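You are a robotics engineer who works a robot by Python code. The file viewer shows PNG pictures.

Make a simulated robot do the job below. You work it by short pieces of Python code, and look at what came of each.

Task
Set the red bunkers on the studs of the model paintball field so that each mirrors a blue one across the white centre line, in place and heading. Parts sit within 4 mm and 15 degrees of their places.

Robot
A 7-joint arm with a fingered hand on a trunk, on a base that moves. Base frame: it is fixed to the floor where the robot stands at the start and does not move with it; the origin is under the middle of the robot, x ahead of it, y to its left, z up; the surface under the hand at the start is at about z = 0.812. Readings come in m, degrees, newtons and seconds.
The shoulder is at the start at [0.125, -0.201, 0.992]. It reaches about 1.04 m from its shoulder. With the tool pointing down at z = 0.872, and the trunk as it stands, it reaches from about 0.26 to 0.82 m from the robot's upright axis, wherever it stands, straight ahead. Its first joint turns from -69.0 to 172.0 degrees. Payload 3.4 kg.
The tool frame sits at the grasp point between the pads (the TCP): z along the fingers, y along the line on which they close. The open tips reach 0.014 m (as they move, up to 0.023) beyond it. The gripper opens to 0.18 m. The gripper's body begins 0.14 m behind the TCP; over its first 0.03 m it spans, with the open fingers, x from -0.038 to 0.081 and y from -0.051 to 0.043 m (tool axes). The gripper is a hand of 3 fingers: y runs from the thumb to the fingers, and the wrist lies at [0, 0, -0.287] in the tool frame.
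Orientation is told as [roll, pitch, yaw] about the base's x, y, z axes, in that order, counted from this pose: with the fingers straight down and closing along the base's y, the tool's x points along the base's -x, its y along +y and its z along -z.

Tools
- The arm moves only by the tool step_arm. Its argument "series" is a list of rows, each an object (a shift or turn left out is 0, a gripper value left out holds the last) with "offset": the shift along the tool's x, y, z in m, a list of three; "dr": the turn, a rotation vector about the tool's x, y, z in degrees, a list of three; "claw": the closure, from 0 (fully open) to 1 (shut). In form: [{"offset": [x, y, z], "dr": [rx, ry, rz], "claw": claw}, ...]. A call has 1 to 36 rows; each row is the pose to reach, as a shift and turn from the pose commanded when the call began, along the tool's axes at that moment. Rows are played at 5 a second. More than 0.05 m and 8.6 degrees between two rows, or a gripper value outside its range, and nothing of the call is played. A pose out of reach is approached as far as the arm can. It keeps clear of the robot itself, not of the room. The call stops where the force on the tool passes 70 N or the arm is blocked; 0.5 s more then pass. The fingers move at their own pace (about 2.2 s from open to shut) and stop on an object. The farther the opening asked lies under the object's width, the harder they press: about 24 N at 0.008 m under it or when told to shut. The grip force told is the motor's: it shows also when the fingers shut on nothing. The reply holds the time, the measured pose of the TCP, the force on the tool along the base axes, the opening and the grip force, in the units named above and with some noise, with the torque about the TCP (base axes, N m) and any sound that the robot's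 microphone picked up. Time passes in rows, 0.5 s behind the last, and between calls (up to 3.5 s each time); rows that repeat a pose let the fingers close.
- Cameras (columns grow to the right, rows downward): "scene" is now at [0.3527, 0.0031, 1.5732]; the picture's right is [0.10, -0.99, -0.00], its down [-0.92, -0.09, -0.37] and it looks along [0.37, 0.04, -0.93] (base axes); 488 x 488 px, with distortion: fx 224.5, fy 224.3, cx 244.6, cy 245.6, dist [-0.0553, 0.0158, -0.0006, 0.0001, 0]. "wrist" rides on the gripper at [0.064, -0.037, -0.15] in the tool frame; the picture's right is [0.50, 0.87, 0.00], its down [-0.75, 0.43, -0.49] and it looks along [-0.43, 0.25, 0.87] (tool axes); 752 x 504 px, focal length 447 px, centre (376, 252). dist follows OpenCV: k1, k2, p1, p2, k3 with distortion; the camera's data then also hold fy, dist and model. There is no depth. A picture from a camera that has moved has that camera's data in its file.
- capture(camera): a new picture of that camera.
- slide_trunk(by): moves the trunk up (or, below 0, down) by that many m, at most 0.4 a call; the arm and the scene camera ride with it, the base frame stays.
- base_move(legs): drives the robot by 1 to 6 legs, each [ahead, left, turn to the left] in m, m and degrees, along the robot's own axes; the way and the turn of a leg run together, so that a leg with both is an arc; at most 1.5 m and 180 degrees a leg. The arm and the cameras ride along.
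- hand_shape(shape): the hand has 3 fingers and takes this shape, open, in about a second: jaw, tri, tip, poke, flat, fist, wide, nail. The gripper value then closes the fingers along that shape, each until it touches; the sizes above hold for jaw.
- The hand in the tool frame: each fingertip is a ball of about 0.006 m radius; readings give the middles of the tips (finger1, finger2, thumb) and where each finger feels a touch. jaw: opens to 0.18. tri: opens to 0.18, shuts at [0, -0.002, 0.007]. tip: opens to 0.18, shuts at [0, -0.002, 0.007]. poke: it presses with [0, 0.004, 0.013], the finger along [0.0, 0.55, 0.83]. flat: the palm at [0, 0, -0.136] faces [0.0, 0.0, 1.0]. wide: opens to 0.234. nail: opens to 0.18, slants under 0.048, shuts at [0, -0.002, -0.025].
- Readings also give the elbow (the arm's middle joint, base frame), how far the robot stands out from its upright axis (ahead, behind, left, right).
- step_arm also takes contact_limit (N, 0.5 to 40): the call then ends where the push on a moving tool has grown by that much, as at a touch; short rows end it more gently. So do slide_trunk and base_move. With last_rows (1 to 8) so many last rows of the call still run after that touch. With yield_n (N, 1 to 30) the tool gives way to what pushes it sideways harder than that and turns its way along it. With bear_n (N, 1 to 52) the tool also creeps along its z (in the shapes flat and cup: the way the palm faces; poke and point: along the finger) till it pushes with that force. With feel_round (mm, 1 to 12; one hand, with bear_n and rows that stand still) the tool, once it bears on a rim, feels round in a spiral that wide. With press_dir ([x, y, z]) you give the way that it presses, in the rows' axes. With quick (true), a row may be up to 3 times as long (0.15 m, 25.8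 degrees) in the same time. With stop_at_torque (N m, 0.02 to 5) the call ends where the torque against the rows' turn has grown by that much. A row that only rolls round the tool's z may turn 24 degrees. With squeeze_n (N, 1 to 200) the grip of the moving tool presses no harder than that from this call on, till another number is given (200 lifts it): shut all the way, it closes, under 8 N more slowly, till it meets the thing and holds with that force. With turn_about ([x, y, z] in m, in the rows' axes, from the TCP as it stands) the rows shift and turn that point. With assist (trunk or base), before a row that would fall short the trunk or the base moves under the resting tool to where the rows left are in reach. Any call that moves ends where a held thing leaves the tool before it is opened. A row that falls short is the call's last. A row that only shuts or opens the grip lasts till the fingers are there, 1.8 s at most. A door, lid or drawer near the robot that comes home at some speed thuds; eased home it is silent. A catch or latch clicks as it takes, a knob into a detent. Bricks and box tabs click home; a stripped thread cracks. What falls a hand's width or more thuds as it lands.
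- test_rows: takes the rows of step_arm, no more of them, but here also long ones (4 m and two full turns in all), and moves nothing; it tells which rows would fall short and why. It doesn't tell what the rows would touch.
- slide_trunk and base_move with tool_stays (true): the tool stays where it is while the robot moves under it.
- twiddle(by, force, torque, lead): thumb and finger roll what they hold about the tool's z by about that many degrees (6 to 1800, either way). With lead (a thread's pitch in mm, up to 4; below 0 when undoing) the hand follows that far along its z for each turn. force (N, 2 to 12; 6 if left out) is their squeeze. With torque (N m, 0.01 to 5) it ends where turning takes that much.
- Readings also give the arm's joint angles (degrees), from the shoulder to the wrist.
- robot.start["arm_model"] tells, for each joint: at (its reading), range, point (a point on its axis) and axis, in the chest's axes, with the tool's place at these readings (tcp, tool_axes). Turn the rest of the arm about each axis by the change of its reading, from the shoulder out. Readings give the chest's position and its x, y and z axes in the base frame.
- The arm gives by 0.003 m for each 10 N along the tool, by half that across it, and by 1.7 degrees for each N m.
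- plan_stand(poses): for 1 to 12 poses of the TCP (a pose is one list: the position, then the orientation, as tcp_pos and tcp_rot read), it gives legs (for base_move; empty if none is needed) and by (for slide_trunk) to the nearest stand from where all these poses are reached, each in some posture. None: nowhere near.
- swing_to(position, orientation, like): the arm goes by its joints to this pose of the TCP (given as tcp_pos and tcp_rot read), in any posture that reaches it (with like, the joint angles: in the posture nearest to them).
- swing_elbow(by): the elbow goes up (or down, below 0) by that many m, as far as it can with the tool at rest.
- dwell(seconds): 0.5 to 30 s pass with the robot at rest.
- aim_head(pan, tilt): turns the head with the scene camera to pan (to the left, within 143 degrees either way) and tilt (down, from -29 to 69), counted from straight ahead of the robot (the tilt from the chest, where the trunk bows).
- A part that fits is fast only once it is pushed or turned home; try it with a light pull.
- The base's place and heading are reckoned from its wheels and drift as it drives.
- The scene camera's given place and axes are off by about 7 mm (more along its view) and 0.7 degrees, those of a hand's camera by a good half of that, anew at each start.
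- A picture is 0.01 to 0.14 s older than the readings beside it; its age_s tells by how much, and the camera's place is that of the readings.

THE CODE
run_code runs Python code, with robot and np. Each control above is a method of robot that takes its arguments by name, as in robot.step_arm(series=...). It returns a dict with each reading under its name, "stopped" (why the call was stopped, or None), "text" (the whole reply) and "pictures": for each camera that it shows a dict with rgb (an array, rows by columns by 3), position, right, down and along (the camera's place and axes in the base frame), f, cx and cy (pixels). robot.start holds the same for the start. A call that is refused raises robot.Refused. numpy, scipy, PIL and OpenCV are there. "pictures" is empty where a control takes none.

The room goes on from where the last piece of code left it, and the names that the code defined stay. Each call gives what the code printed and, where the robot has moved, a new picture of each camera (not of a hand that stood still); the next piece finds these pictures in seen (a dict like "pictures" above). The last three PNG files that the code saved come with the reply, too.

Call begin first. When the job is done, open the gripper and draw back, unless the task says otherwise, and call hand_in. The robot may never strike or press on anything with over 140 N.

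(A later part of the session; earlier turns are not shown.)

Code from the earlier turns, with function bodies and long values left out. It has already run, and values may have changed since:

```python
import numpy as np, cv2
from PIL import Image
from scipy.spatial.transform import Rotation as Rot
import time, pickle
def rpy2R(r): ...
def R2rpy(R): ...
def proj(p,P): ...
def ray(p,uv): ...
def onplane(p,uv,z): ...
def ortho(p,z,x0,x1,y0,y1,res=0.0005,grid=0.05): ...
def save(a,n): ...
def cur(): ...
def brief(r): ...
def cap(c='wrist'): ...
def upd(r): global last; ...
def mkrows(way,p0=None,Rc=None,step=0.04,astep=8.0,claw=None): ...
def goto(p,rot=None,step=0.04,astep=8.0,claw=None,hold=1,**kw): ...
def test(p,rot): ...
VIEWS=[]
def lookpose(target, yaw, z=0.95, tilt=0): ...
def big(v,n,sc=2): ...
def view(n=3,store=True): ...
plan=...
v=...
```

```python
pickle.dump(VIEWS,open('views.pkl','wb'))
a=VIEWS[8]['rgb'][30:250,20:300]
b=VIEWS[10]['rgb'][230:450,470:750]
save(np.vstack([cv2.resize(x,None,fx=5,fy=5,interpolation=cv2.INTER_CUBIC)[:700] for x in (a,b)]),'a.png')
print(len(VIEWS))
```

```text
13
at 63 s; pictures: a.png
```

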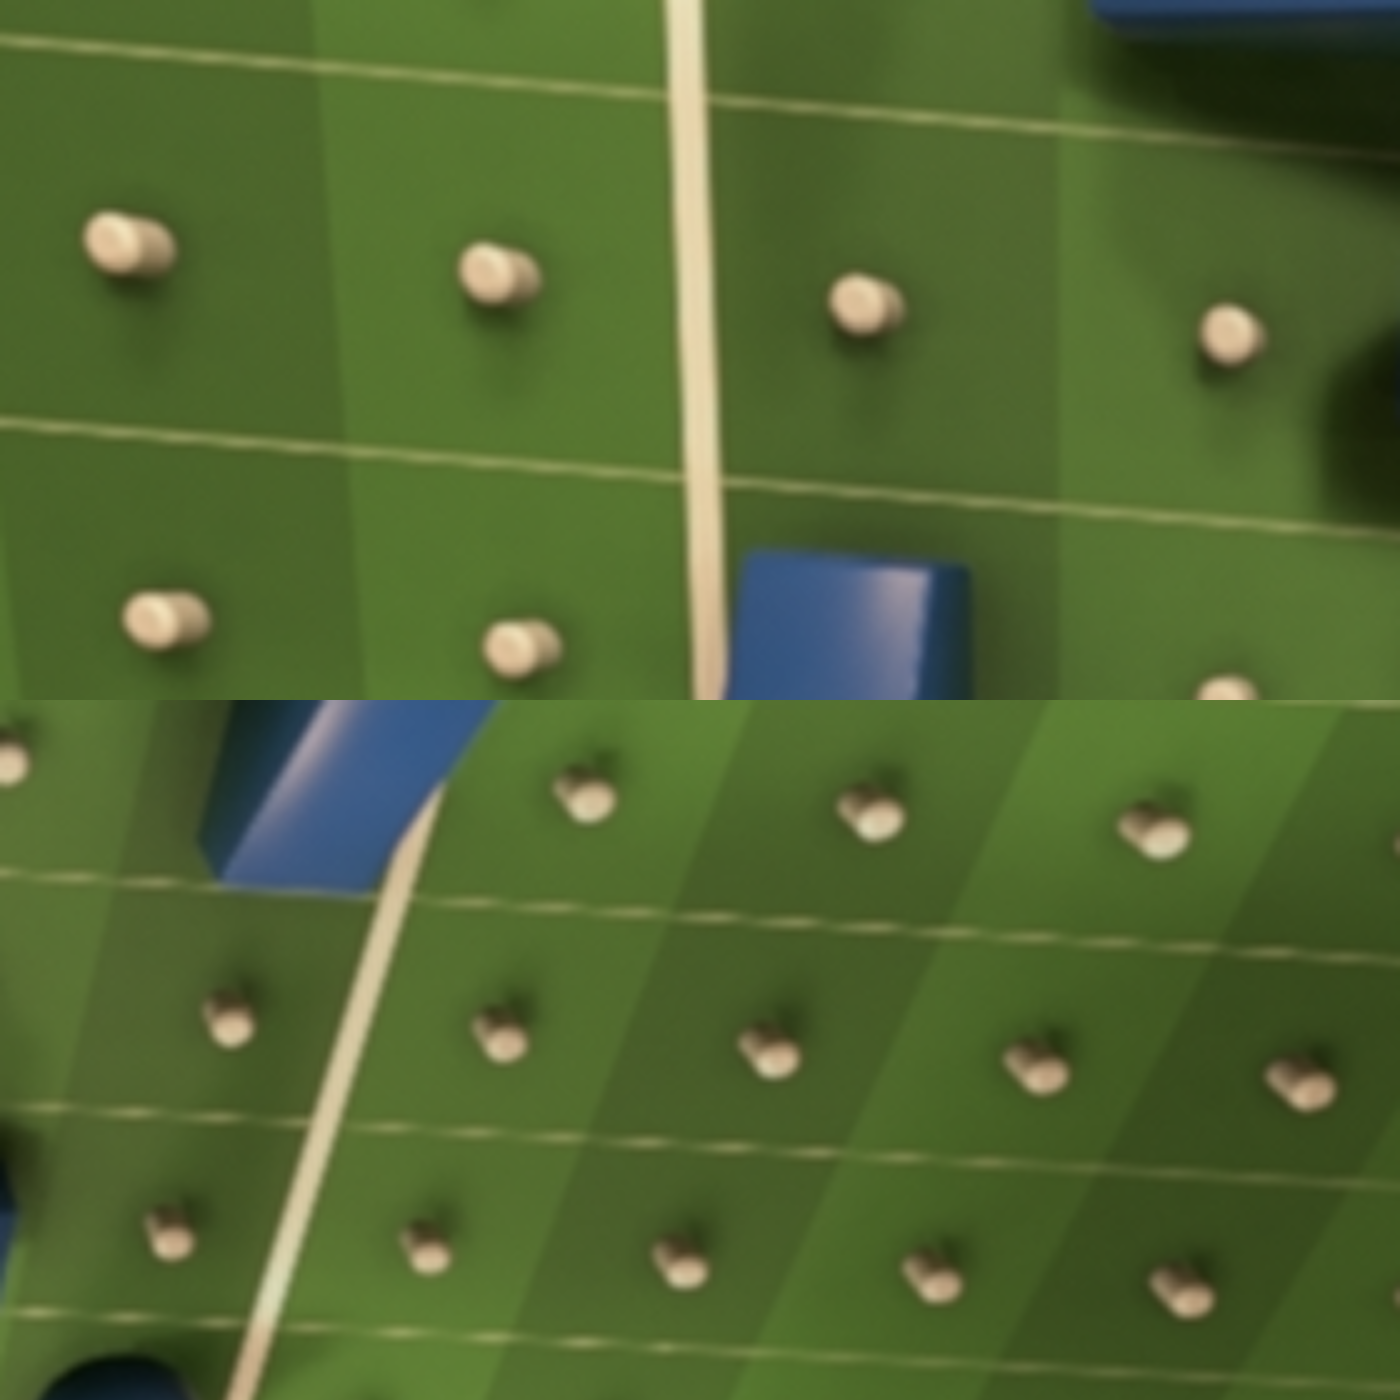

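```python
from scipy.optimize import least_squares
from scipy import ndimage as ndi
def blobs(rgb):
    f=rgb.astype(float); B=f[...,2]; Rr=f[...,0]; G=f[...,1]
    m=(B>95)&(Rr>135)&(G>120)&(Rr>B)
    lab,n=ndi.label(m); out=[]
    for i,sl in enumerate(ndi.find_objects(lab)):
        h=sl[0].stop-sl[0].start; w=sl[1].stop-sl[1].start
        if not(3<=h<=30 and 3<=w<=30): continue
        y0,y1,x0,x1=sl[0].start-4,sl[0].stop+4,sl[1].start-4,sl[1].stop+4
        if y0<0 or x0<0 or y1>rgb.shape[0] or x1>rgb.shape[1]: continue
        pat=f[y0:y1,x0:x1]
        ring=np.concatenate([pat[0],pat[-1],pat[:,0],pat[:,-1]])
        if np.mean((ring[:,1]>ring[:,0]*1.05)&(ring[:,1]>ring[:,2]*1.3))<0.9: continue
        b=pat[...,2]; bg=np.median(ring[:,2]); mx=np.percentile(b[lab[y0:y1,x0:x1]==i+1],80)
        wgt=np.clip(((b-bg)/(mx-bg)-0.55)/0.3,0,1)
        yy,xx=np.mgrid[y0:y1,x0:x1]
        out.append([(wgt*xx).sum()/wgt.sum(),(wgt*yy).sum()/wgt.sum(),wgt.sum()])
    return np.array(out).reshape(-1,3)
# field frame: g=(x0,y0,ztop,theta,pitch); row i=1..8 along u (ahead), col j=+-1..6 (left positive)
def stud(g,i,j,dz=0):
    x0,y0,z,th,pt=g[:5]
    a=(np.asarray(i)-4.5)*pt; b=(np.asarray(j)-0.5*np.sign(j))*pt
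    c,s_=np.cos(th),np.sin(th)
    return np.stack([x0+c*a-s_*b,y0+s_*a+c*b,z+dz+0*a],-1)
IJ=np.array([(i,j) for i in range(1,9) for j in list(range(-6,0))+list(range(1,7))])
g=np.array([0.50,0.128,0.821,np.radians(-4.3),0.0425])
for v in VIEWS:
    v['bl']=blobs(v['rgb'])
    if 'tcp_R' not in v: v['tcp_R']=rpy2R(v['tcp_rot'])
# nominal mount
Ms=[v['tcp_R'].T@np.stack([v['right'],v['down'],v['along']],1) for v in VIEWS]
Rm0=Rot.from_matrix(Ms).mean().as_matrix(); tm0=np.mean([v['tcp_R'].T@(v['position']-v['tcp_pos']) for v in VIEWS],0)
print(Rm0,tm0)
for v in VIEWS:
    P=onplane(v,v['bl'][:,:2],g[2]); S=stud(g,IJ[:,0],IJ[:,1])
    d=np.linalg.norm(P[:,None]-S[None],axis=-1); k=d.argmin(1); ok=d.min(1)<0.014
    v['obs']=(k[ok],v['bl'][ok,:2]); print(len(P),ok.sum(),((P-S[k])[ok].mean(0)*1000).round(1),((P-S[k])[ok].std(0)*1000).round(1))
```

```text
[[ 4.99613728e-01 -7.53827368e-01 -4.26767410e-01]
 [ 8.66248298e-01  4.34827372e-01  2.46046829e-01]
 [ 9.33179952e-05 -4.92614916e-01  8.70247399e-01]] [ 0.06419629 -0.03742545 -0.14999416]
67 67 [-3.   0.5  0. ] [1.  1.3 0. ]
50 50 [-2.   1.7  0. ] [0.4 0.3 0. ]
55 55 [-4.3  3.5  0. ] [0.5 0.5 0. ]
25 25 [-6.5  6.7  0. ] [0.3 0.2 0. ]
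51 51 [-0.   4.2  0. ] [0.4 0.5 0. ]
49 49 [-0.   9.8  0. ] [0.3 0.2 0. ]
56 56 [1.4 8.3 0. ] [0.2 0.8 0. ]
41 41 [1.  2.6 0. ] [0.3 0.4 0. ]
27 27 [-0.  -1.8  0. ] [0.3 0.4 0. ]
20 20 [ 4. -3.  0.] [0.2 0.3 0. ]
35 35 [7.9 4.4 0. ] [0.8 0.9 0. ]
50 50 [5.9 5.3 0. ] [3.6 1.7 0. ]
54 54 [1.9 0.2 0. ] [0.7 1.1 0. ]
at 63 s; pictures: none, as the robot has not moved
```

```python
def camof(v,m,dp=None):
    R=v['tcp_R']; p=v['tcp_pos']
    if dp is not None:
        R=Rot.from_rotvec(dp[3:]).as_matrix()@R; p=p+dp[:3]
    Rc=R@Rm0@Rot.from_rotvec(m[3:6]).as_matrix()
    c={'position':p+R@(tm0+m[:3]),'right':Rc[:,0],'down':Rc[:,1],'along':Rc[:,2],'f':447.*(1+(m[6] if len(m)>6 else 0)),'cx':375.5,'cy':251.5,'rgb':v.get('rgb')}
    if len(m)>7: c['dist']=np.array([m[7],0,0,0,0])
    return c
def res0(x):
    g=x[:5]; m=x[5:]; S=stud(g,IJ[:,0],IJ[:,1])
    return np.concatenate([(proj(camof(v,m),S[v['obs'][0]])-v['obs'][1]).ravel() for v in VIEWS])
sol=least_squares(res0,np.r_[g,np.zeros(6)],loss='soft_l1',f_scale=0.5,x_scale=0.001)
print(sol.x.round(5),np.std(sol.fun))
g1=sol.x[:5]; m1=sol.x[5:]
S=stud(g1,IJ[:,0],IJ[:,1])
for v in VIEWS:
    e=onplane(camof(v,m1),v['obs'][1],g1[2])-S[v['obs'][0]]
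    print(v['tcp_pos'].round(3),v['tcp_rot'].round(0),(e.mean(0)*1000).round(2)[:2],(e.std(0)*1000).round(2)[:2],v.get('chest'))
# free poses
N=len(VIEWS)
def res1(x):
    g=x[:5]; m=x[5:13]; D=x[13:].reshape(N,6); S=stud(g,IJ[:,0],IJ[:,1])
    return np.concatenate([(proj(camof(v,m,d),S[v['obs'][0]])-v['obs'][1]).ravel() for v,d in zip(VIEWS,D)]+[(D[:,:3]/0.001*0.3).ravel(),(D[:,3:]/0.002*0.3).ravel()])
sol1=least_squares(res1,np.r_[sol.x,0,0,np.zeros(6*N)],loss='soft_l1',f_scale=0.5,x_scale=0.001)
print(sol1.x[:13].round(5),np.std(sol1.fun),np.median(np.abs(sol1.fun)))
D=sol1.x[13:].reshape(N,6); print(np.c_[D[:,:3]*1000,np.degrees(D[:,3:])].round(2))
```

```text
[ 0.50316  0.13263  0.82044 -0.08759  0.042   -0.00344  0.00372  0.00372
 -0.00358 -0.0024   0.01188] 1.4012818564148675
[0.348 0.098 1.147] [0. 0. 0.] [ 0.05 -0.02] [0.18 0.18] None
[0.45  0.217 0.991] [ -0.  -0. -30.] [ 0.23 -0.41] [0.39 0.44] None
[0.448 0.024 0.988] [  0.   0. -30.] [0.24 0.38] [0.45 0.34] None
[ 0.552 -0.122  0.99 ] [ -0.   0. -30.] [-0.28 -0.52] [0.16 0.07] None
[0.45  0.001 0.947] [-13.  21. -32.] [-0.22 -0.01] [0.16 0.12] [0.1175, -0.0036, 0.9885]
[0.501 0.089 0.954] [   0.    0. -120.] [ 1.33 -0.04] [0.2 0.2] [0.1173, -0.0021, 0.9881]
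[0.519 0.288 0.948] [   0.    0. -120.] [0.06 0.75] [0.56 0.81] [0.1188, -0.0001, 0.9866]
[0.449 0.262 0.951] [-13.  21. -33.] [ 0.58 -0.05] [0.3  0.44] [0.1206, 0.0002, 0.9809]
[0.539 0.259 0.931] [ -8.  13. -31.] [-0.26  0.29] [0.31 0.33] [0.1205, 0.0011, 0.9848]
[0.5   0.191 0.949] [-0. -0. 60.] [-0.88  0.09] [0.3  0.32] [0.1259, -0.0009, 0.973]
[0.611 0.261 0.949] [  0.   0. 150.] [ 0.06 -0.04] [0.17 0.27] [0.1209, -0.0011, 0.9813]
[ 0.589 -0.003  0.95 ] [ -0.   0. 150.] [-1.47 -0.01] [3.47 1.53] [0.1194, -0.0024, 0.9867]
[ 0.499 -0.087  0.951] [ 0. -0. 60.] [ 0.27 -0.19] [0.13 0.27] [0.1176, -0.003, 0.9866]
[ 5.0290e-01  1.3242e-01  8.1953e-01 -8.5520e-02  4.2000e-02 -3.4200e-03
  4.4300e-03  4.7000e-03 -2.6100e-03 -4.4900e-03  8.9200e-03 -2.9000e-04
 -5.0000e-05] 1.17636214759155 0.07499815551508959
[[-0.2   0.16 -0.31  0.07  0.03 -0.02]
 [ 0.4  -0.03 -0.88  0.06  0.18  0.02]
 [-0.19 -0.13 -0.22 -0.04 -0.07  0.07]
 [-0.1   0.53  1.01  0.01 -0.13 -0.01]
 [ 0.39 -0.1   0.2  -0.04 -0.09 -0.02]
 [-1.06 -0.12 -0.31 -0.08  0.   -0.06]
 [ 0.64  0.23  0.65 -0.1   0.15 -0.11]
 [-0.7  -0.09  0.19  0.01  0.08  0.08]
 [ 0.51 -0.41 -0.76 -0.02  0.2   0.03]
 [ 0.18  0.23 -0.65 -0.06 -0.03 -0.03]
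 [-0.33  0.18  0.93 -0.07 -0.01  0.02]
 [ 0.68 -0.35 -0.09 -0.07 -0.   -0.02]
 [-0.33 -0.08  0.31 -0.01 -0.    0.05]]
at 63 s; pictures: none, as the robot has not moved
```

```python
g1=sol1.x[:5].copy(); m1=sol1.x[5:11].copy()
def assoc(v,c,g,tol=0.004):
    if 'bl' not in v: v['bl']=blobs(v['rgb'])
    if len(v['bl'])==0: v['obs']=(np.zeros(0,int),np.zeros((0,2))); return
    P=onplane(c,v['bl'][:,:2],g[2]); S=stud(g,IJ[:,0],IJ[:,1])
    d=np.linalg.norm(P[:,None]-S[None],axis=-1); k=d.argmin(1); ok=d.min(1)<tol
    v['obs']=(k[ok],v['bl'][ok,:2])
for v,d in zip(VIEWS,D):
    assoc(v,camof(v,m1,d),g1,0.0015); print(len(v['bl']),len(v['obs'][0]),end='; ')
def res1(x):
    g=np.r_[x[:4],0.042]; m=x[4:10]; D=x[10:].reshape(N,6); S=stud(g,IJ[:,0],IJ[:,1])
    return np.concatenate([(proj(camof(v,m,d),S[v['obs'][0]])-v['obs'][1]).ravel()/0.15 for v,d in zip(VIEWS,D)]+[(D[:,:3]/0.0007).ravel(),(D[:,3:]/0.0015).ravel()])
sol1=least_squares(res1,np.r_[g1[:4],m1,D.ravel()],loss='soft_l1',f_scale=2,x_scale=0.001)
print(sol1.x[:10].round(5),np.std(sol1.fun))
cov=np.linalg.inv(sol1.jac.T@sol1.jac); print(np.sqrt(np.diag(cov))[:10].round(5))
D=sol1.x[10:].reshape(N,6); print(np.c_[D[:,:3]*1000,np.degrees(D[:,3:])].round(2))
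g1=np.r_[sol1.x[:4],0.042]; m1=sol1.x[4:10].copy()
for v,d in zip(VIEWS,D): v['dp']=d; v['cam']=camof(v,m1,d)
v=VIEWS[11]; im=cv2.resize(v['rgb'],None,fx=2,fy=2,interpolation=cv2.INTER_CUBIC)
for q in proj(v['cam'],stud(g1,IJ[:,0],IJ[:,1])): cv2.circle(im,tuple(int(a) for a in q*2+0.5),12,(255,0,255),1)
save(im,'a.png')
```

```text
67 67; 50 50; 55 55; 25 25; 51 51; 49 49; 56 56; 41 41; 27 27; 20 20; 35 35; 50 48; 54 54; [ 0.50291  0.13241  0.81962 -0.08531 -0.00337  0.00437  0.00457 -0.00274
 -0.00441  0.00872] 0.9888980363552523
[0.00025 0.00022 0.00142 0.00133 0.00026 0.00027 0.00142 0.00052 0.00071
 0.00127]
[[-0.2   0.09 -0.28  0.07  0.03 -0.02]
 [ 0.43 -0.03 -0.86  0.06  0.19  0.02]
 [-0.16 -0.13 -0.22 -0.04 -0.07  0.08]
 [-0.2   0.6   1.03 -0.   -0.18 -0.02]
 [ 0.4  -0.09  0.21 -0.04 -0.09 -0.02]
 [-1.03 -0.12 -0.31 -0.09  0.   -0.06]
 [ 0.65  0.21  0.66 -0.09  0.15 -0.11]
 [-0.74 -0.12  0.2   0.01  0.09  0.08]
 [ 0.53 -0.4  -0.77 -0.02  0.22  0.03]
 [ 0.17  0.24 -0.66 -0.07 -0.03 -0.03]
 [-0.37  0.17  0.94 -0.07 -0.02  0.03]
 [ 0.69 -0.33 -0.12 -0.07 -0.   -0.01]
 [-0.28 -0.07  0.32 -0.01 -0.    0.05]]
at 63 s; pictures: a.png
```

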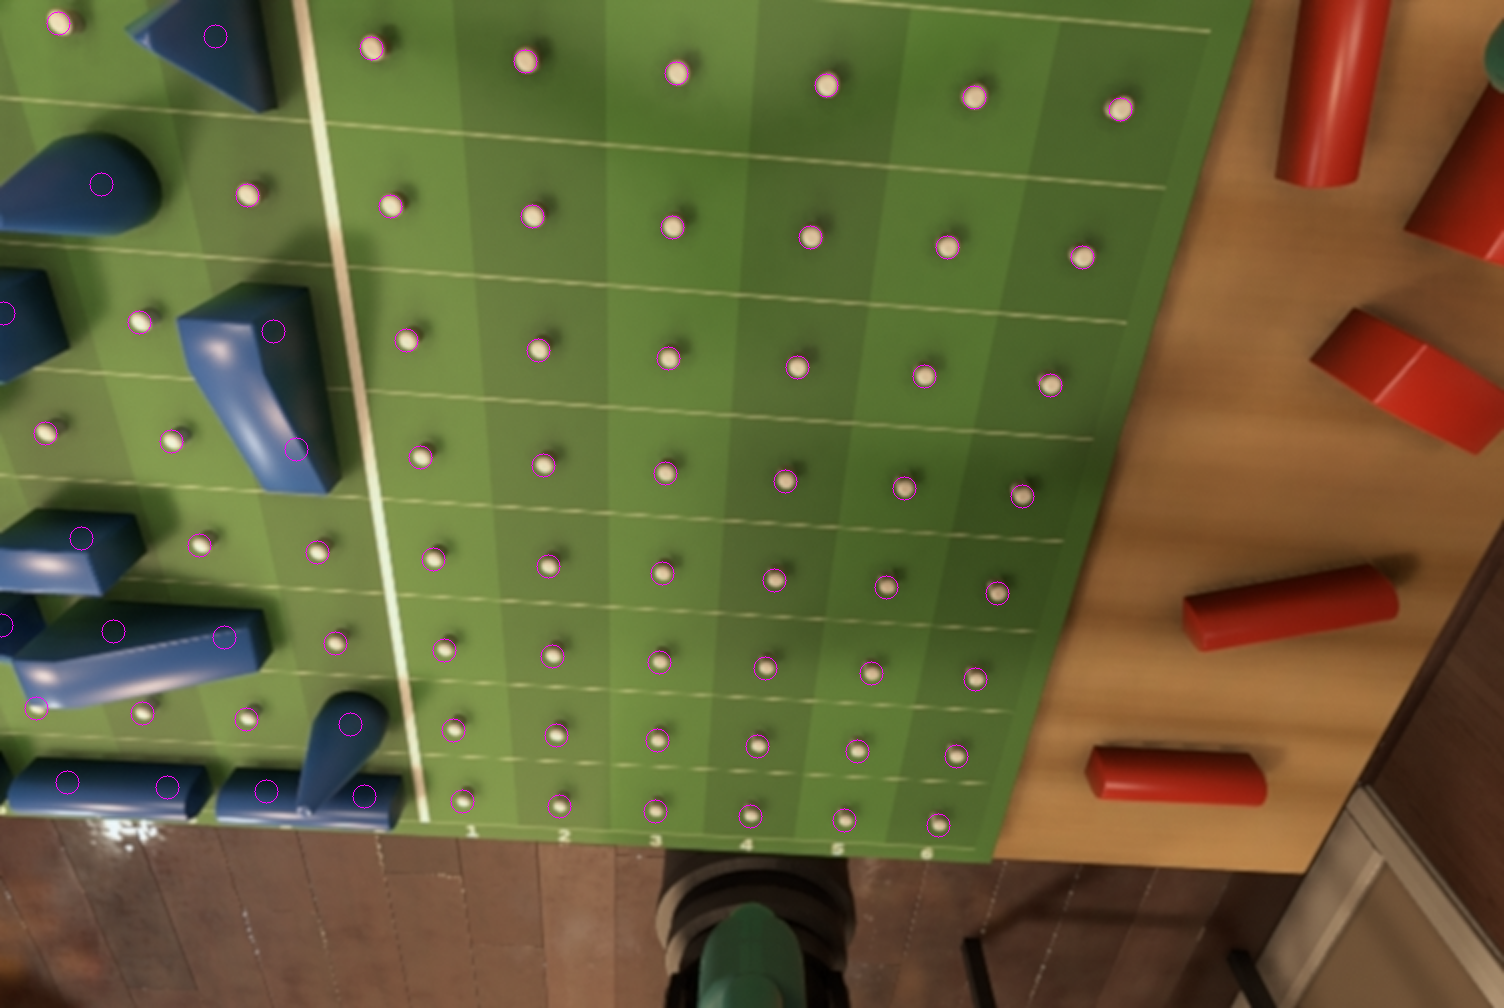

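```python
plan=[([0.42,-0.2,0.81],60,0.96,15),([0.43,-0.17,0.81],-30,0.96,15),([0.48,-0.2,0.81],-120,0.96,0),([0.64,-0.19,0.81],-100,0.96,0),([0.68,-0.17,0.81],-30,0.96,10),([0.70,-0.14,0.81],30,0.96,0),([0.72,0.05,0.81],20,0.96,0),([0.72,0.03,0.81],-30,0.96,10),([0.72,0.03,0.81],-85,0.96,0),([0.72,0.22,0.81],-30,0.96,0),([0.72,0.28,0.81],15,0.96,0),([0.72,0.17,0.81],-80,0.96,0)]
for a in plan:
    p,R=lookpose(*a); print(p.round(3),R2rpy(R).round(0),test(p,R).split('\n')[0][:150])
def toF(P,g=None):
    g=g1 if g is None else g
    c,s_=np.cos(g[3]),np.sin(g[3]); d=np.asarray(P)-np.array([g[0],g[1],0])
    return np.stack([c*d[...,0]+s_*d[...,1],-s_*d[...,0]+c*d[...,1],d[...,2]],-1)
# baseboard & table edges
c=VIEWS[3]['cam']
print('floor line',toF(onplane(c,np.array([[0,128],[135,136.]]),0)))
print('table back',toF(onplane(c,np.array([[183,374],[750,404.]]),0.805)))
```

```text
[ 0.42  -0.249  0.96 ] [-8. 13. 59.] every row is in reach
[ 0.381 -0.17   0.96 ] [ -8.  13. -31.] every row is in reach
[ 0.48  -0.104  0.96 ] [   0.    0. -120.] would fall short: row 7, 8, 9 (row 7: joint 6, 7 at its end (1 is at the shoulder); short by 0.003 m and 20.0 degrees; another posture of the arm reac
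[ 0.607 -0.1    0.96 ] [   0.    0. -100.] every row is in reach
[ 0.617 -0.17   0.96 ] [ -5.   9. -30.] every row is in reach
[ 0.652 -0.223  0.96 ] [ 0.  0. 30.] every row is in reach
[ 0.658 -0.024  0.96 ] [ 0.  0. 20.] every row is in reach
[0.657 0.03  0.96 ] [ -5.   9. -30.] every row is in reach
[0.665 0.109 0.96 ] [  0.   0. -85.] every row is in reach
[0.624 0.22  0.96 ] [  0.   0. -30.] every row is in reach
[0.652 0.212 0.96 ] [ 0.  0. 15.] every row is in reach
[0.658 0.244 0.96 ] [  0.   0. -80.] every row is in reach
floor line [[ 0.35822967 -1.17477838  0.        ]
 [ 0.3529193  -0.83917843  0.        ]]
table back [[ 0.34510353 -0.42119465  0.805     ]
 [ 0.34386787  0.17060016  0.805     ]]
at 63 s; pictures: scene, wrist
```

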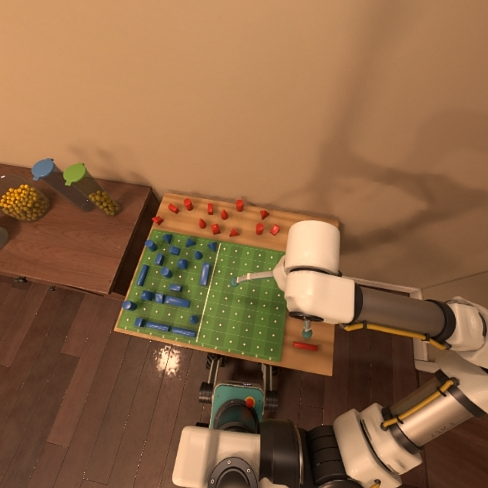

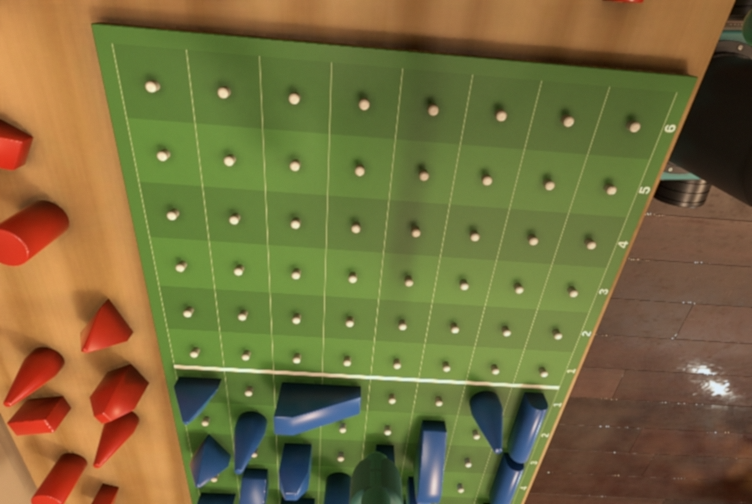

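```python
plan.pop(2)
n0=len(VIEWS)
for a in plan:
    p,R=lookpose(*a); r=goto(p,R); 
    print(p.round(3),r['tcp_pos'],r['stopped'],r['joint angles'])
    if r['stopped']: break
    v=view(2)
pickle.dump(VIEWS,open('views.pkl','wb'))
ims=[v['rgb'] for v in VIEWS[n0:]]; ims+= [ims[0]*0]*(12-len(ims))
save(np.vstack([np.hstack(ims[i:i+2]) for i in (0,2,4)]),'a.png')
save(np.vstack([np.hstack(ims[i:i+2]) for i in (6,8,10)]),'b.png')
```

```text
[ 0.42  -0.249  0.96 ] [0.4207, -0.2475, 0.9593] None [161.4, 56.4, -89.5, 135.8, 137.0, -113.4, -67.2]
[ 0.381 -0.17   0.96 ] [0.3802, -0.1711, 0.9612] None [155.8, 53.8, -86.1, 128.9, 150.7, -104.7, 25.2]
[ 0.607 -0.1    0.96 ] [0.6056, -0.0977, 0.9587] None [152.1, 34.2, -99.5, 104.5, 125.4, -95.2, 78.9]
[ 0.617 -0.17   0.96 ] [0.6176, -0.1696, 0.9605] None [146.8, 37.5, -94.1, 93.8, 127.2, -109.8, 1.8]
[ 0.652 -0.223  0.96 ] [0.6508, -0.224, 0.9608] None [146.4, 44.8, -92.8, 98.6, 116.7, -106.6, -63.1]
[ 0.658 -0.024  0.96 ] [0.658, -0.024, 0.9603] None [143.1, 21.7, -91.1, 89.5, 119.0, -100.6, -39.6]
[0.657 0.03  0.96 ] [0.6586, 0.0295, 0.9608] None [144.5, 9.8, -97.3, 72.0, 129.8, -103.0, 3.9]
[0.665 0.109 0.96 ] [0.665, 0.1091, 0.9575] None [153.4, 0.2, -106.8, 71.5, 133.5, -90.7, 60.1]
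[0.624 0.22  0.96 ] [0.6235, 0.2198, 0.9618] None [145.5, -11.1, -92.9, 62.8, 124.0, -96.5, 15.1]
[0.652 0.212 0.96 ] [0.6507, 0.2122, 0.9596] None [140.0, -12.4, -87.7, 56.9, 115.6, -101.6, -32.4]
[0.658 0.244 0.96 ] [0.6594, 0.2439, 0.9589] None [140.0, -21.3, -95.5, 42.4, 121.1, -99.4, 54.9]
at 102 s; pictures: scene, wrist, a.png, b.png
```

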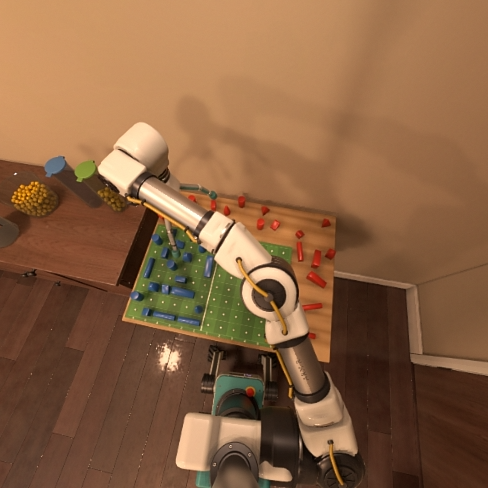

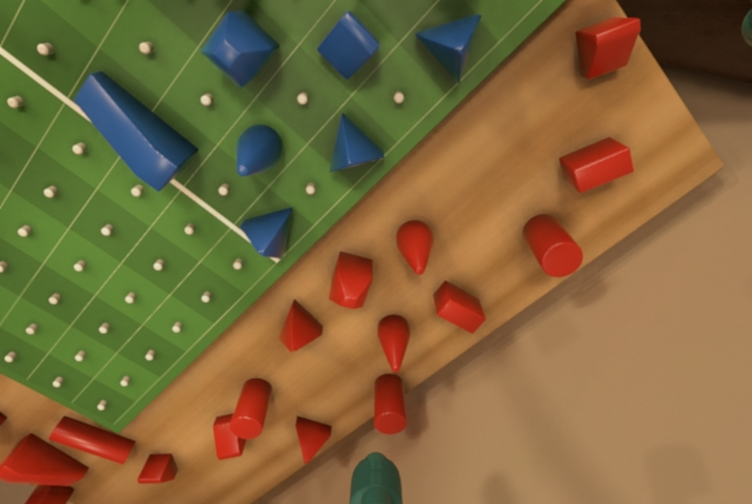

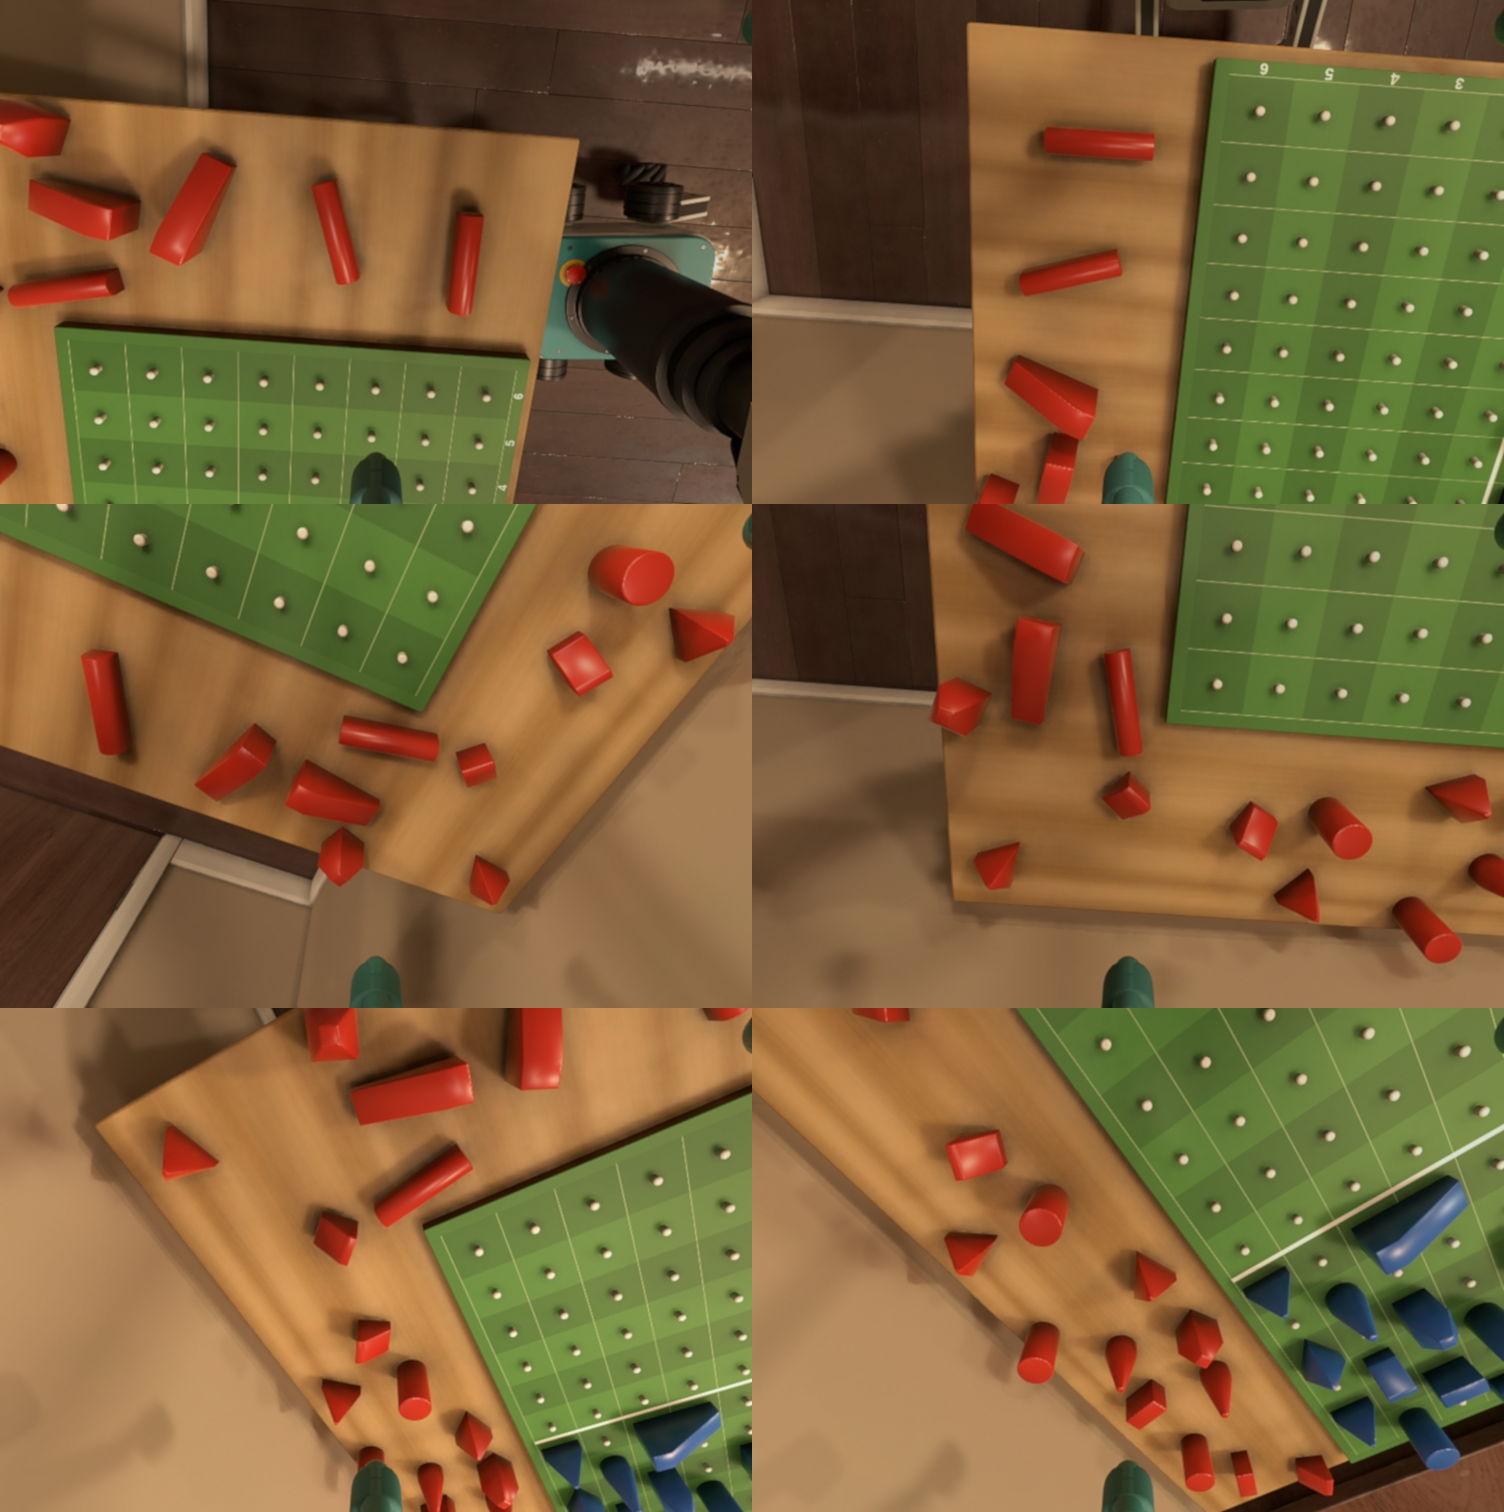

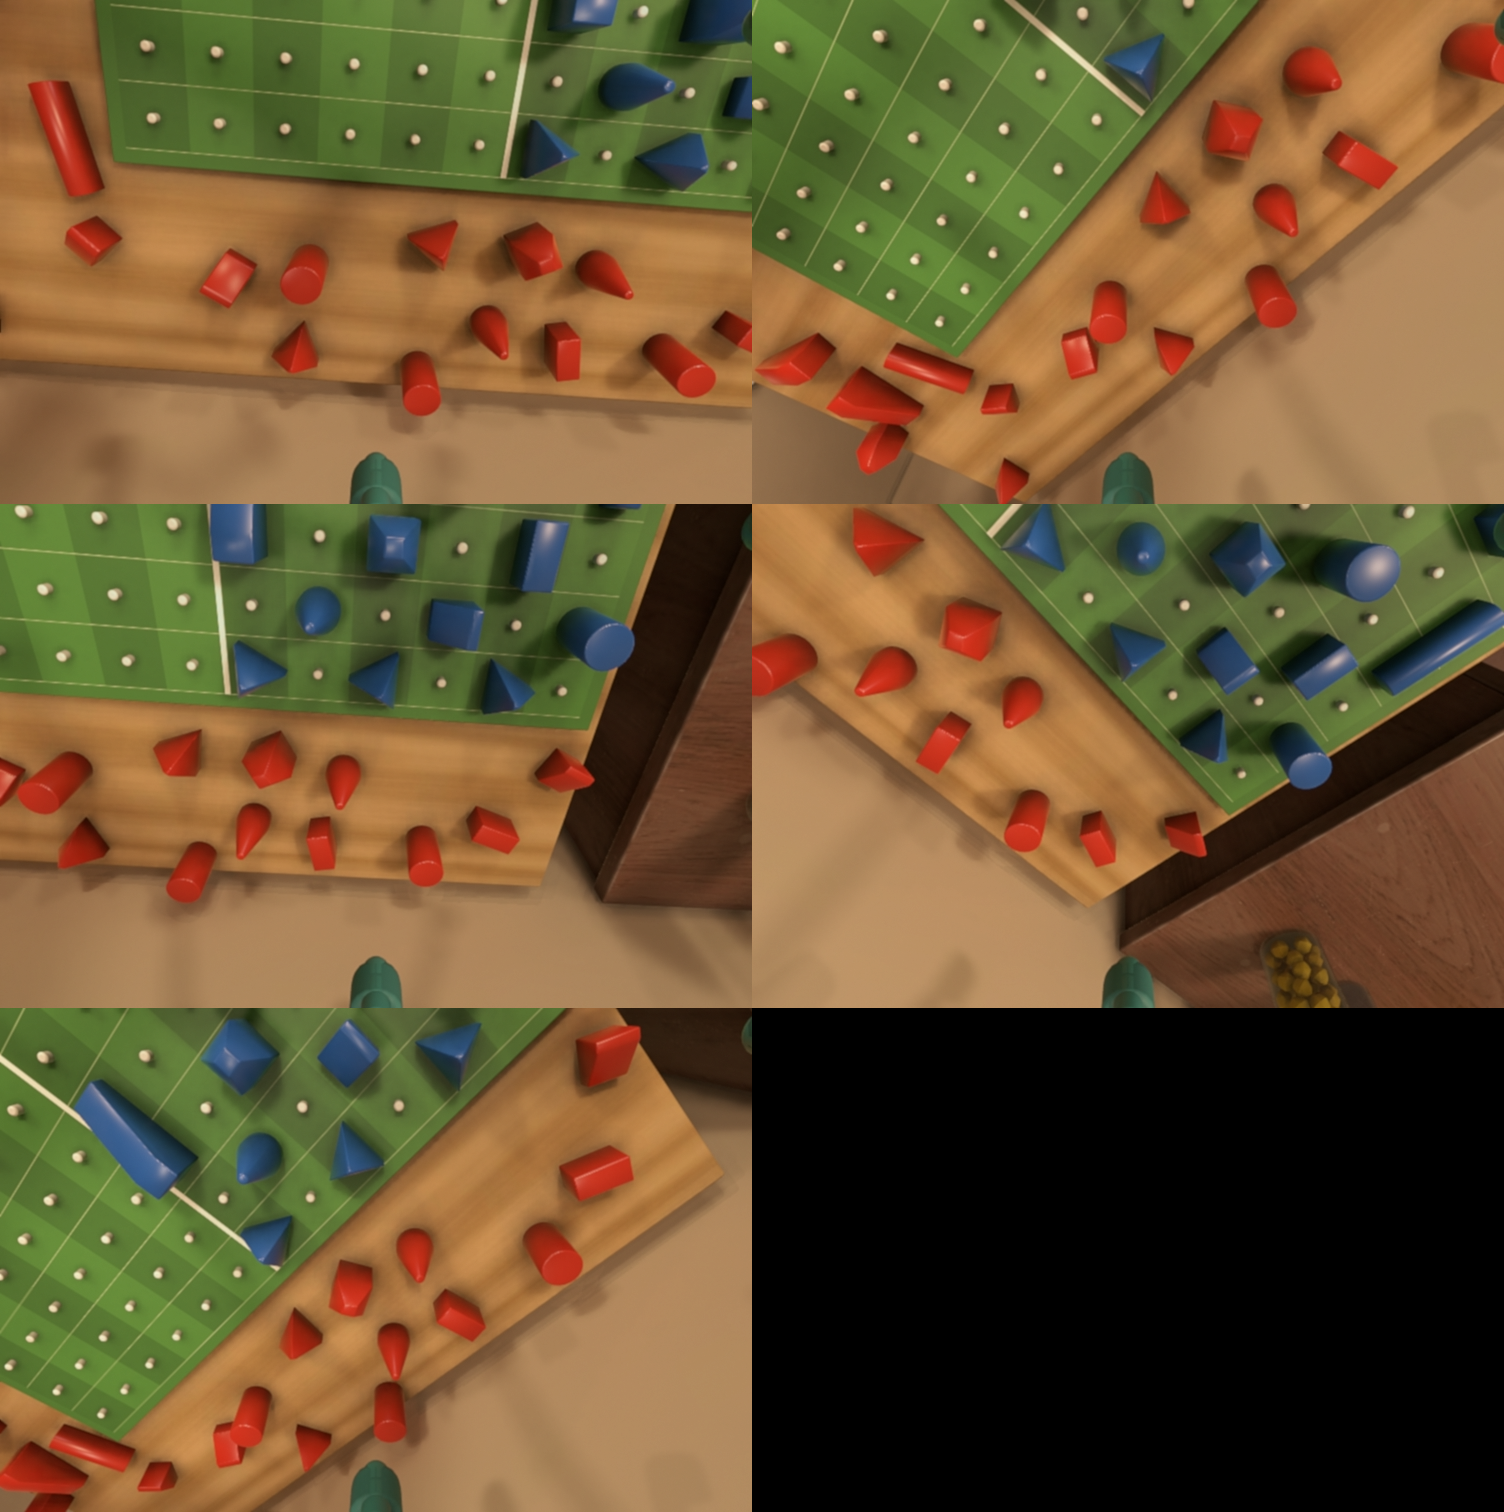

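```python
def localize(v,dp0=None,sp=0.0008,sr=0.0015,tols=(0.006,0.0015)):
    d=np.zeros(6) if dp0 is None else dp0.copy(); d0=d.copy()
    S=stud(g1,IJ[:,0],IJ[:,1]); rms=np.nan
    for tol in tols:
        assoc(v,camof(v,m1,d),g1,tol)
        k,uv=v['obs']
        if len(k)==0: break
        f=lambda x: np.r_[(proj(camof(v,m1,x),S[k])-uv).ravel()/0.2,(x-d0)[:3]/sp,(x-d0)[3:]/sr]
        so=least_squares(f,d,loss='soft_l1',f_scale=2,x_scale=0.001); d=so.x; rms=np.std(so.fun[:-6])*0.2
    v['dp']=d; v['cam']=camof(v,m1,d); v['rms']=rms
    return d
for v in VIEWS[13:]:
    d=localize(v); print(len(v['obs'][0]),round(v['rms'],2),(d[:3]*1000).round(2),np.degrees(d[3:]).round(2))
def ring(r,z,n=32): a=np.arange(n)*2*np.pi/n; return np.c_[r*np.cos(a),r*np.sin(a),np.full(n,z)]
def rect(a,b,z): return np.array([[a,b,z],[-a,b,z],[-a,-b,z],[a,-b,z]])
def verts(kind,q):
    if kind=='can': V=np.r_[ring(q[0],0),ring(q[0],q[1])]
    elif kind=='cone': V=np.r_[ring(q[0],0),ring(q[0],q[1]),ring(q[2],q[3],16)]
    elif kind=='dor':
        T=np.array([[q[0],0],[-q[1],q[2]],[-q[1],-q[2]]]); V=np.r_[np.c_[T,[0]*3],np.c_[T,[q[3]]*3],np.c_[T*q[4]/q[0]+[q[6],0],[q[5]]*3]]
    elif kind=='tem': V=np.r_[rect(q[0],q[0],0),rect(q[0],q[0],q[1]),rect(q[2],q[2],q[3])]
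    elif kind=='brick': V=np.r_[rect(q[0],q[1],0),rect(q[0],q[1],q[2])]
    elif kind=='log':
        a=np.linspace(0,np.pi,13); pr=np.r_[[[q[1],0]],np.c_[q[1]*np.cos(a),q[2]+(q[3]-q[2])*np.sin(a)],[[-q[1],0]]]
        V=np.r_[np.c_[np.full(len(pr),q[0]),pr],np.c_[np.full(len(pr),-q[0]),pr]]
    elif kind in('lw','sw'):
        pr=np.array([[-q[0],0],[q[0],0],[q[0],q[3]],[q[0]-q[4],q[3]],[-q[0],q[2]]])
        V=np.r_[np.c_[pr[:,0],np.full(5,q[1]),pr[:,1]],np.c_[pr[:,0],np.full(5,-q[1]),pr[:,1]]]
    return V/1000.
SH={'can':[13,48],'cone':[14,8,2.5,50],'dor':[20,10,17,3,2,36,0],'tem':[14,28,4,42],'brick':[16,8.5,26],'log':[37,9,10,19],'lw':[36,11,16,38,18],'sw':[13,11,12,32,5]}
SH={k:np.array(v,float) for k,v in SH.items()}
def Rz(a): return Rot.from_euler('z',a).as_matrix()
def classmask(rgb,col):
    f=rgb.astype(np.float32); R_,G_,B_=f[...,0],f[...,1],f[...,2]
    if col=='b': return (B_>G_*0.95)&(B_>R_*1.02)&(B_>12)
    return (R_>1.55*G_+8)&((G_-B_)<0.17*R_)&(R_>35)
def hull2(uv):
    idx=cv2.convexHull(uv.astype(np.float32),returnPoints=False)[:,0]; return idx
def samples(c,Vw,ds=2.5):
    uv=proj(c,Vw); idx=hull2(uv); cen=uv[idx].mean(0)
    a=idx; b=np.roll(idx,-1); L=np.linalg.norm(uv[b]-uv[a],axis=1); cum=np.r_[0,np.cumsum(L)]
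    t=np.arange(ds/2,cum[-1],ds); e=np.searchsorted(cum,t)-1; fr=(t-cum[e])/L[e]
    pt=uv[a[e]]*(1-fr[:,None])+uv[b[e]]*fr[:,None]; d=(uv[b[e]]-uv[a[e]])/L[e][:,None]; n=np.c_[d[:,1],-d[:,0]]
    n*=np.sign(((pt-cen)*n).sum(1))[:,None]
    return a[e],b[e],fr,pt,n
def bil(im,P): return cv2.remap(im,P[...,0].astype(np.float32),P[...,1].astype(np.float32),cv2.INTER_LINEAR,borderMode=cv2.BORDER_REPLICATE)
def fingermask(rgb):
    f=rgb.astype(np.float32); R_,G_,B_=f[...,0],f[...,1],f[...,2]
    return (G_>R_*1.08)&(B_>0.62*G_)&(B_<0.97*G_)
def edges(v,col,pt,n,L,occl=None):
    key='m'+col
    if key not in v: v[key]=classmask(v['rgb'],col).astype(np.float32); v['fl']=v['rgb'].astype(np.float32)
    s_=np.arange(-L-3,L+3.01,0.5); P=pt[:,None]+s_[None,:,None]*n[:,None]
    M=bil(v[key],P)>0.5
    tr=M[:,:-1]&~M[:,1:]
    cs=np.cumsum(np.c_[np.zeros(len(M)),M],1); j=np.arange(6,len(s_)-7)
    good=tr[:,j]&((cs[:,j+1]-cs[:,j-4])>=4)&((cs[:,j+7]-cs[:,j+1])<=0)
    cost=np.where(good,np.abs(s_[j]+0.25),1e9); jj=cost.argmin(1); ok=cost.min(1)<1e8
    s0=s_[j[jj]]+0.25
    for it in range(2):
        t=np.arange(-2.5,2.51,0.5); C=bil(v['fl'],pt[:,None]+(s0[:,None]+t)[...,None]*n[:,None])
        ci,co=C[:,0],C[:,-1]; dd=ci-co; al=np.clip(((C-co[:,None])*dd[:,None]).sum(-1)/((dd*dd).sum(-1)[:,None]+1e-6),0,1)
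        s0=s0-2.5+(al.sum(1)-0.5*(al[:,0]+al[:,-1]))*0.5
    E=pt+s0[:,None]*n
    ok&=(E[:,0]>4)&(E[:,0]<747)&(E[:,1]>4)&(E[:,1]<499)&(np.linalg.norm(dd,axis=1)>18)
    if occl is not None: ok&=bil(occl,E+2*n)<0.3
    return E,ok
def wverts(o,q=None,pose=None):
    x=o['pose'] if pose is None else pose
    return verts(o['kind'],SH[o['kind']] if q is None else q)@Rz(x[2]).T+np.array([x[0],x[1],o['z']])
def occmask(v,objs,o,dil=3):
    m=np.zeros(v['rgb'].shape[:2],np.uint8)
    for b in objs:
        if b is o: continue
        W=wverts(b)
        if ((W-v['cam']['position'])@v['cam']['along']).min()<0.02: continue
        uv=proj(v['cam'],W); cv2.fillConvexPoly(m,uv[hull2(uv)].round().astype(np.int32),1)
    if 'fm' not in v: v['fm']=cv2.morphologyEx(fingermask(v['rgb']).astype(np.uint8),cv2.MORPH_OPEN,np.ones((5,5),np.uint8))
    return cv2.dilate(m|v['fm'],np.ones((dil,dil),np.uint8)).astype(np.float32)
def gather(o,views,objs,L):
    out=[]
    for v in views:
        W=wverts(o); c=v['cam']
        if ((W-c['position'])@c['along']).min()<0.05: continue
        u=proj(c,W.mean(0))
        if not(-20<u[0]<770 and -20<u[1]<520): continue
        a,b,fr,pt,n=samples(c,W); E,ok=edges(v,o['col'],pt,n,L,occmask(v,objs,o))
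        if ok.sum()>5: out.append((c,a[ok],b[ok],fr[ok],E[ok],n[ok]))
    return out
def resid(W,obs):
    r=[]
    for c,a,b,fr,E,n in obs:
        uv=proj(c,W); r.append(((uv[a]*(1-fr[:,None])+uv[b]*fr[:,None]-E)*n).sum(1))
    return np.concatenate(r) if r else np.zeros(0)
ZB=g1[2]-0.0085
BL=[('log',1,1.5,90),('log',1,3.5,90),('sw',1,5,-90),('cone',2,1,0),('can',2,6,0),('lw',3,2.5,90),('sw',3,4,0),('tem',3,5,0),('brick',4,3,90),('log',4.5,6,0),('lw',5.5,1,0),('can',5,4,0),('tem',6,3,0),('brick',6,5,0),('cone',7,2,0),('sw',7,4,90),('can',7,6,0),('dor',8,1,90),('dor',8,3,-90),('dor',8,5,90)]
BLUE=[]
for k,i,j,h in BL:
    P=stud(g1,i,j); BLUE.append({'kind':k,'col':'b','ij':(i,j),'h':h,'pose':np.array([P[0],P[1],g1[3]+np.radians(h)]),'z':ZB})
def draw(v,objs,sc=2,crop=None):
    im=cv2.resize(v['rgb'],None,fx=sc,fy=sc,interpolation=cv2.INTER_CUBIC)
    for o in objs:
        W=o if isinstance(o,np.ndarray) else wverts(o)
        if ((W-v['cam']['position'])@v['cam']['along']).min()<0.03: continue
        uv=proj(v['cam'],W); cv2.polylines(im,[(((uv[hull2(uv)]+0.5)*sc-0.5)*16).round().astype(np.int32)],True,(255,255,0),1,cv2.LINE_AA,4)
    return im
save(draw(VIEWS[10],BLUE),'a.png')
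```

```text
22 0.05 [-1.45 -1.72  0.24] [-0.06 -0.12  0.02]
35 0.06 [-1.33  0.06 -0.15] [-0.02 -0.07  0.04]
8 0.08 [ 0.69 -1.15 -0.37] [-0.05 -0.04  0.  ]
11 0.04 [-0.03 -1.04 -0.09] [-0.03 -0.02  0.  ]
26 0.07 [-0.24 -0.58  0.14] [-0.07  0.09 -0.02]
19 0.07 [ 0.29 -0.75  0.7 ] [0.01 0.02 0.15]
16 0.1 [-1.12  0.06 -0.52] [-0.15  0.02  0.08]
25 0.12 [ 0.28 -0.42  0.53] [-0.07  0.14 -0.01]
17 0.08 [-0.16  0.16  0.99] [-0.03  0.03  0.01]
8 0.1 [ 0.87 -0.24  0.  ] [ 0.01  0.05 -0.03]
28 0.1 [0.54 0.22 0.19] [-0.04  0.03  0.11]
at 102 s; pictures: a.png
```

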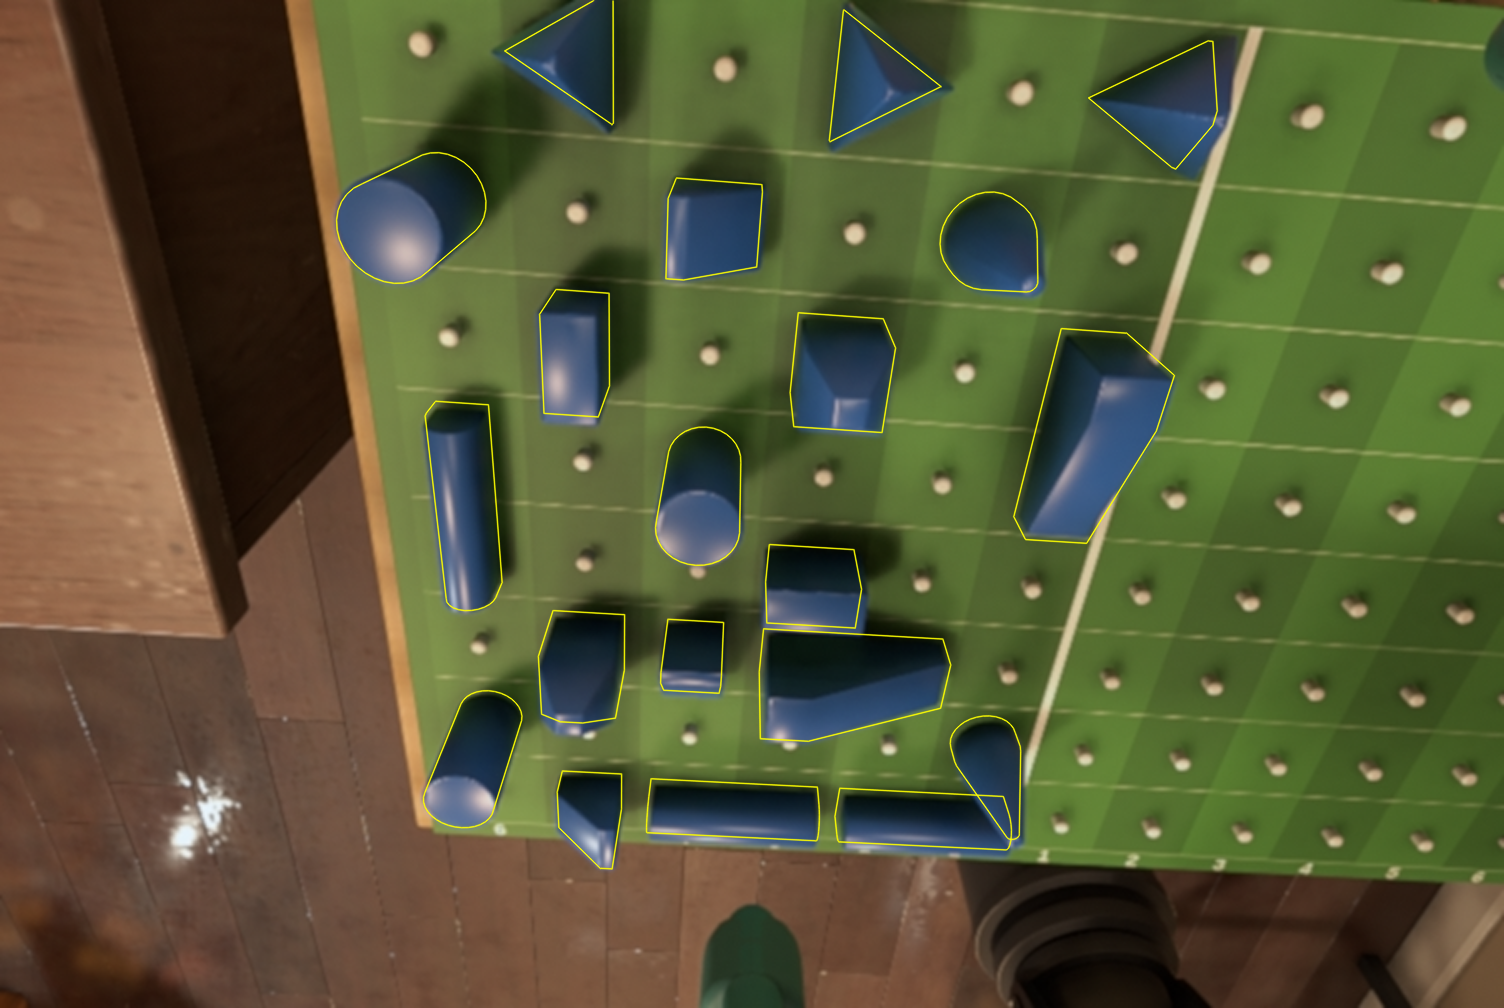

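```python
def fitkind(kind,objs,views,allobjs,Ls=(8,5,3,2),fitz=True,fitshape=True):
    os_=[o for o in objs if o['kind']==kind]
    for L in Ls:
        OB=[gather(o,views,allobjs,L) for o in os_]
        q0=SH[kind].copy(); nq=len(q0); z0=np.array([o['z'] for o in os_]); P0=np.array([o['pose'] for o in os_])
        def f(x):
            q=q0+x[:nq]*fitshape; dz=x[nq]/1000*fitz; r=[x[:nq+1]*0.05]
            for n_,(o,ob) in enumerate(zip(os_,OB)):
                d=x[nq+1+3*n_:nq+4+3*n_]; W=wverts(o,q,P0[n_]+d*[0.001,0.001,0.02])+[0,0,dz]
                r+= [resid(W,ob),d*0.02]
            return np.concatenate(r)
        so=least_squares(f,np.zeros(nq+1+3*len(os_)),loss='soft_l1',f_scale=0.4)
        x=so.x; SH[kind]=q0+x[:nq]*fitshape
        for n_,o in enumerate(os_):
            o['pose']=P0[n_]+x[nq+1+3*n_:nq+4+3*n_]*[0.001,0.001,0.02]; o['z']=z0[n_]+x[nq]/1000*fitz
            r=resid(wverts(o),OB[n_]); o['err']=(len(r),round(float(np.median(np.abs(r))),2),round(float(np.std(r)),2)) if len(r) else None
    return os_
t0=time.time()
for k in SH:
    os_=fitkind(k,BLUE,VIEWS,BLUE)
    print(k,SH[k].round(1),'z',round(os_[0]['z'],4))
    for o in os_:
        d=toF(np.r_[o['pose'][:2],0])-toF(stud(g1,*o['ij']))
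        print('   ',o['ij'],(d[:2]*1000).round(2),round(np.degrees(o['pose'][2]-g1[3]),1),o['err'])
print(time.time()-t0)
save(draw(VIEWS[6],BLUE),'a.png')
```

```text
Traceback (most recent call last):
  File "code17", line 21, in <module>
    os_=fitkind(k,BLUE,VIEWS,BLUE)
  File "code17", line 5, in fitkind
    OB=[gather(o,views,allobjs,L) for o in os_]
        ~~~~~~^^^^^^^^^^^^^^^^^^^
  File "code16", line 88, in gather
    a,b,fr,pt,n=samples(c,W); E,ok=edges(v,o['col'],pt,n,L,occmask(v,objs,o))
                                   ~~~~~^^^^^^^^^^^^^^^^^^^^^^^^^^^^^^^^^^^^^
  File "code16", line 67, in edges
    if occl is not None: ok&=bil(occl,E+2*n)<0.3
                         ^^^^^^^^^^^^^^^^^^^^^^^
ValueError: non-broadcastable output operand with shape (46,) doesn't match the broadcast shape (46,46)
at 102 s; pictures: none, as the robot has not moved
```

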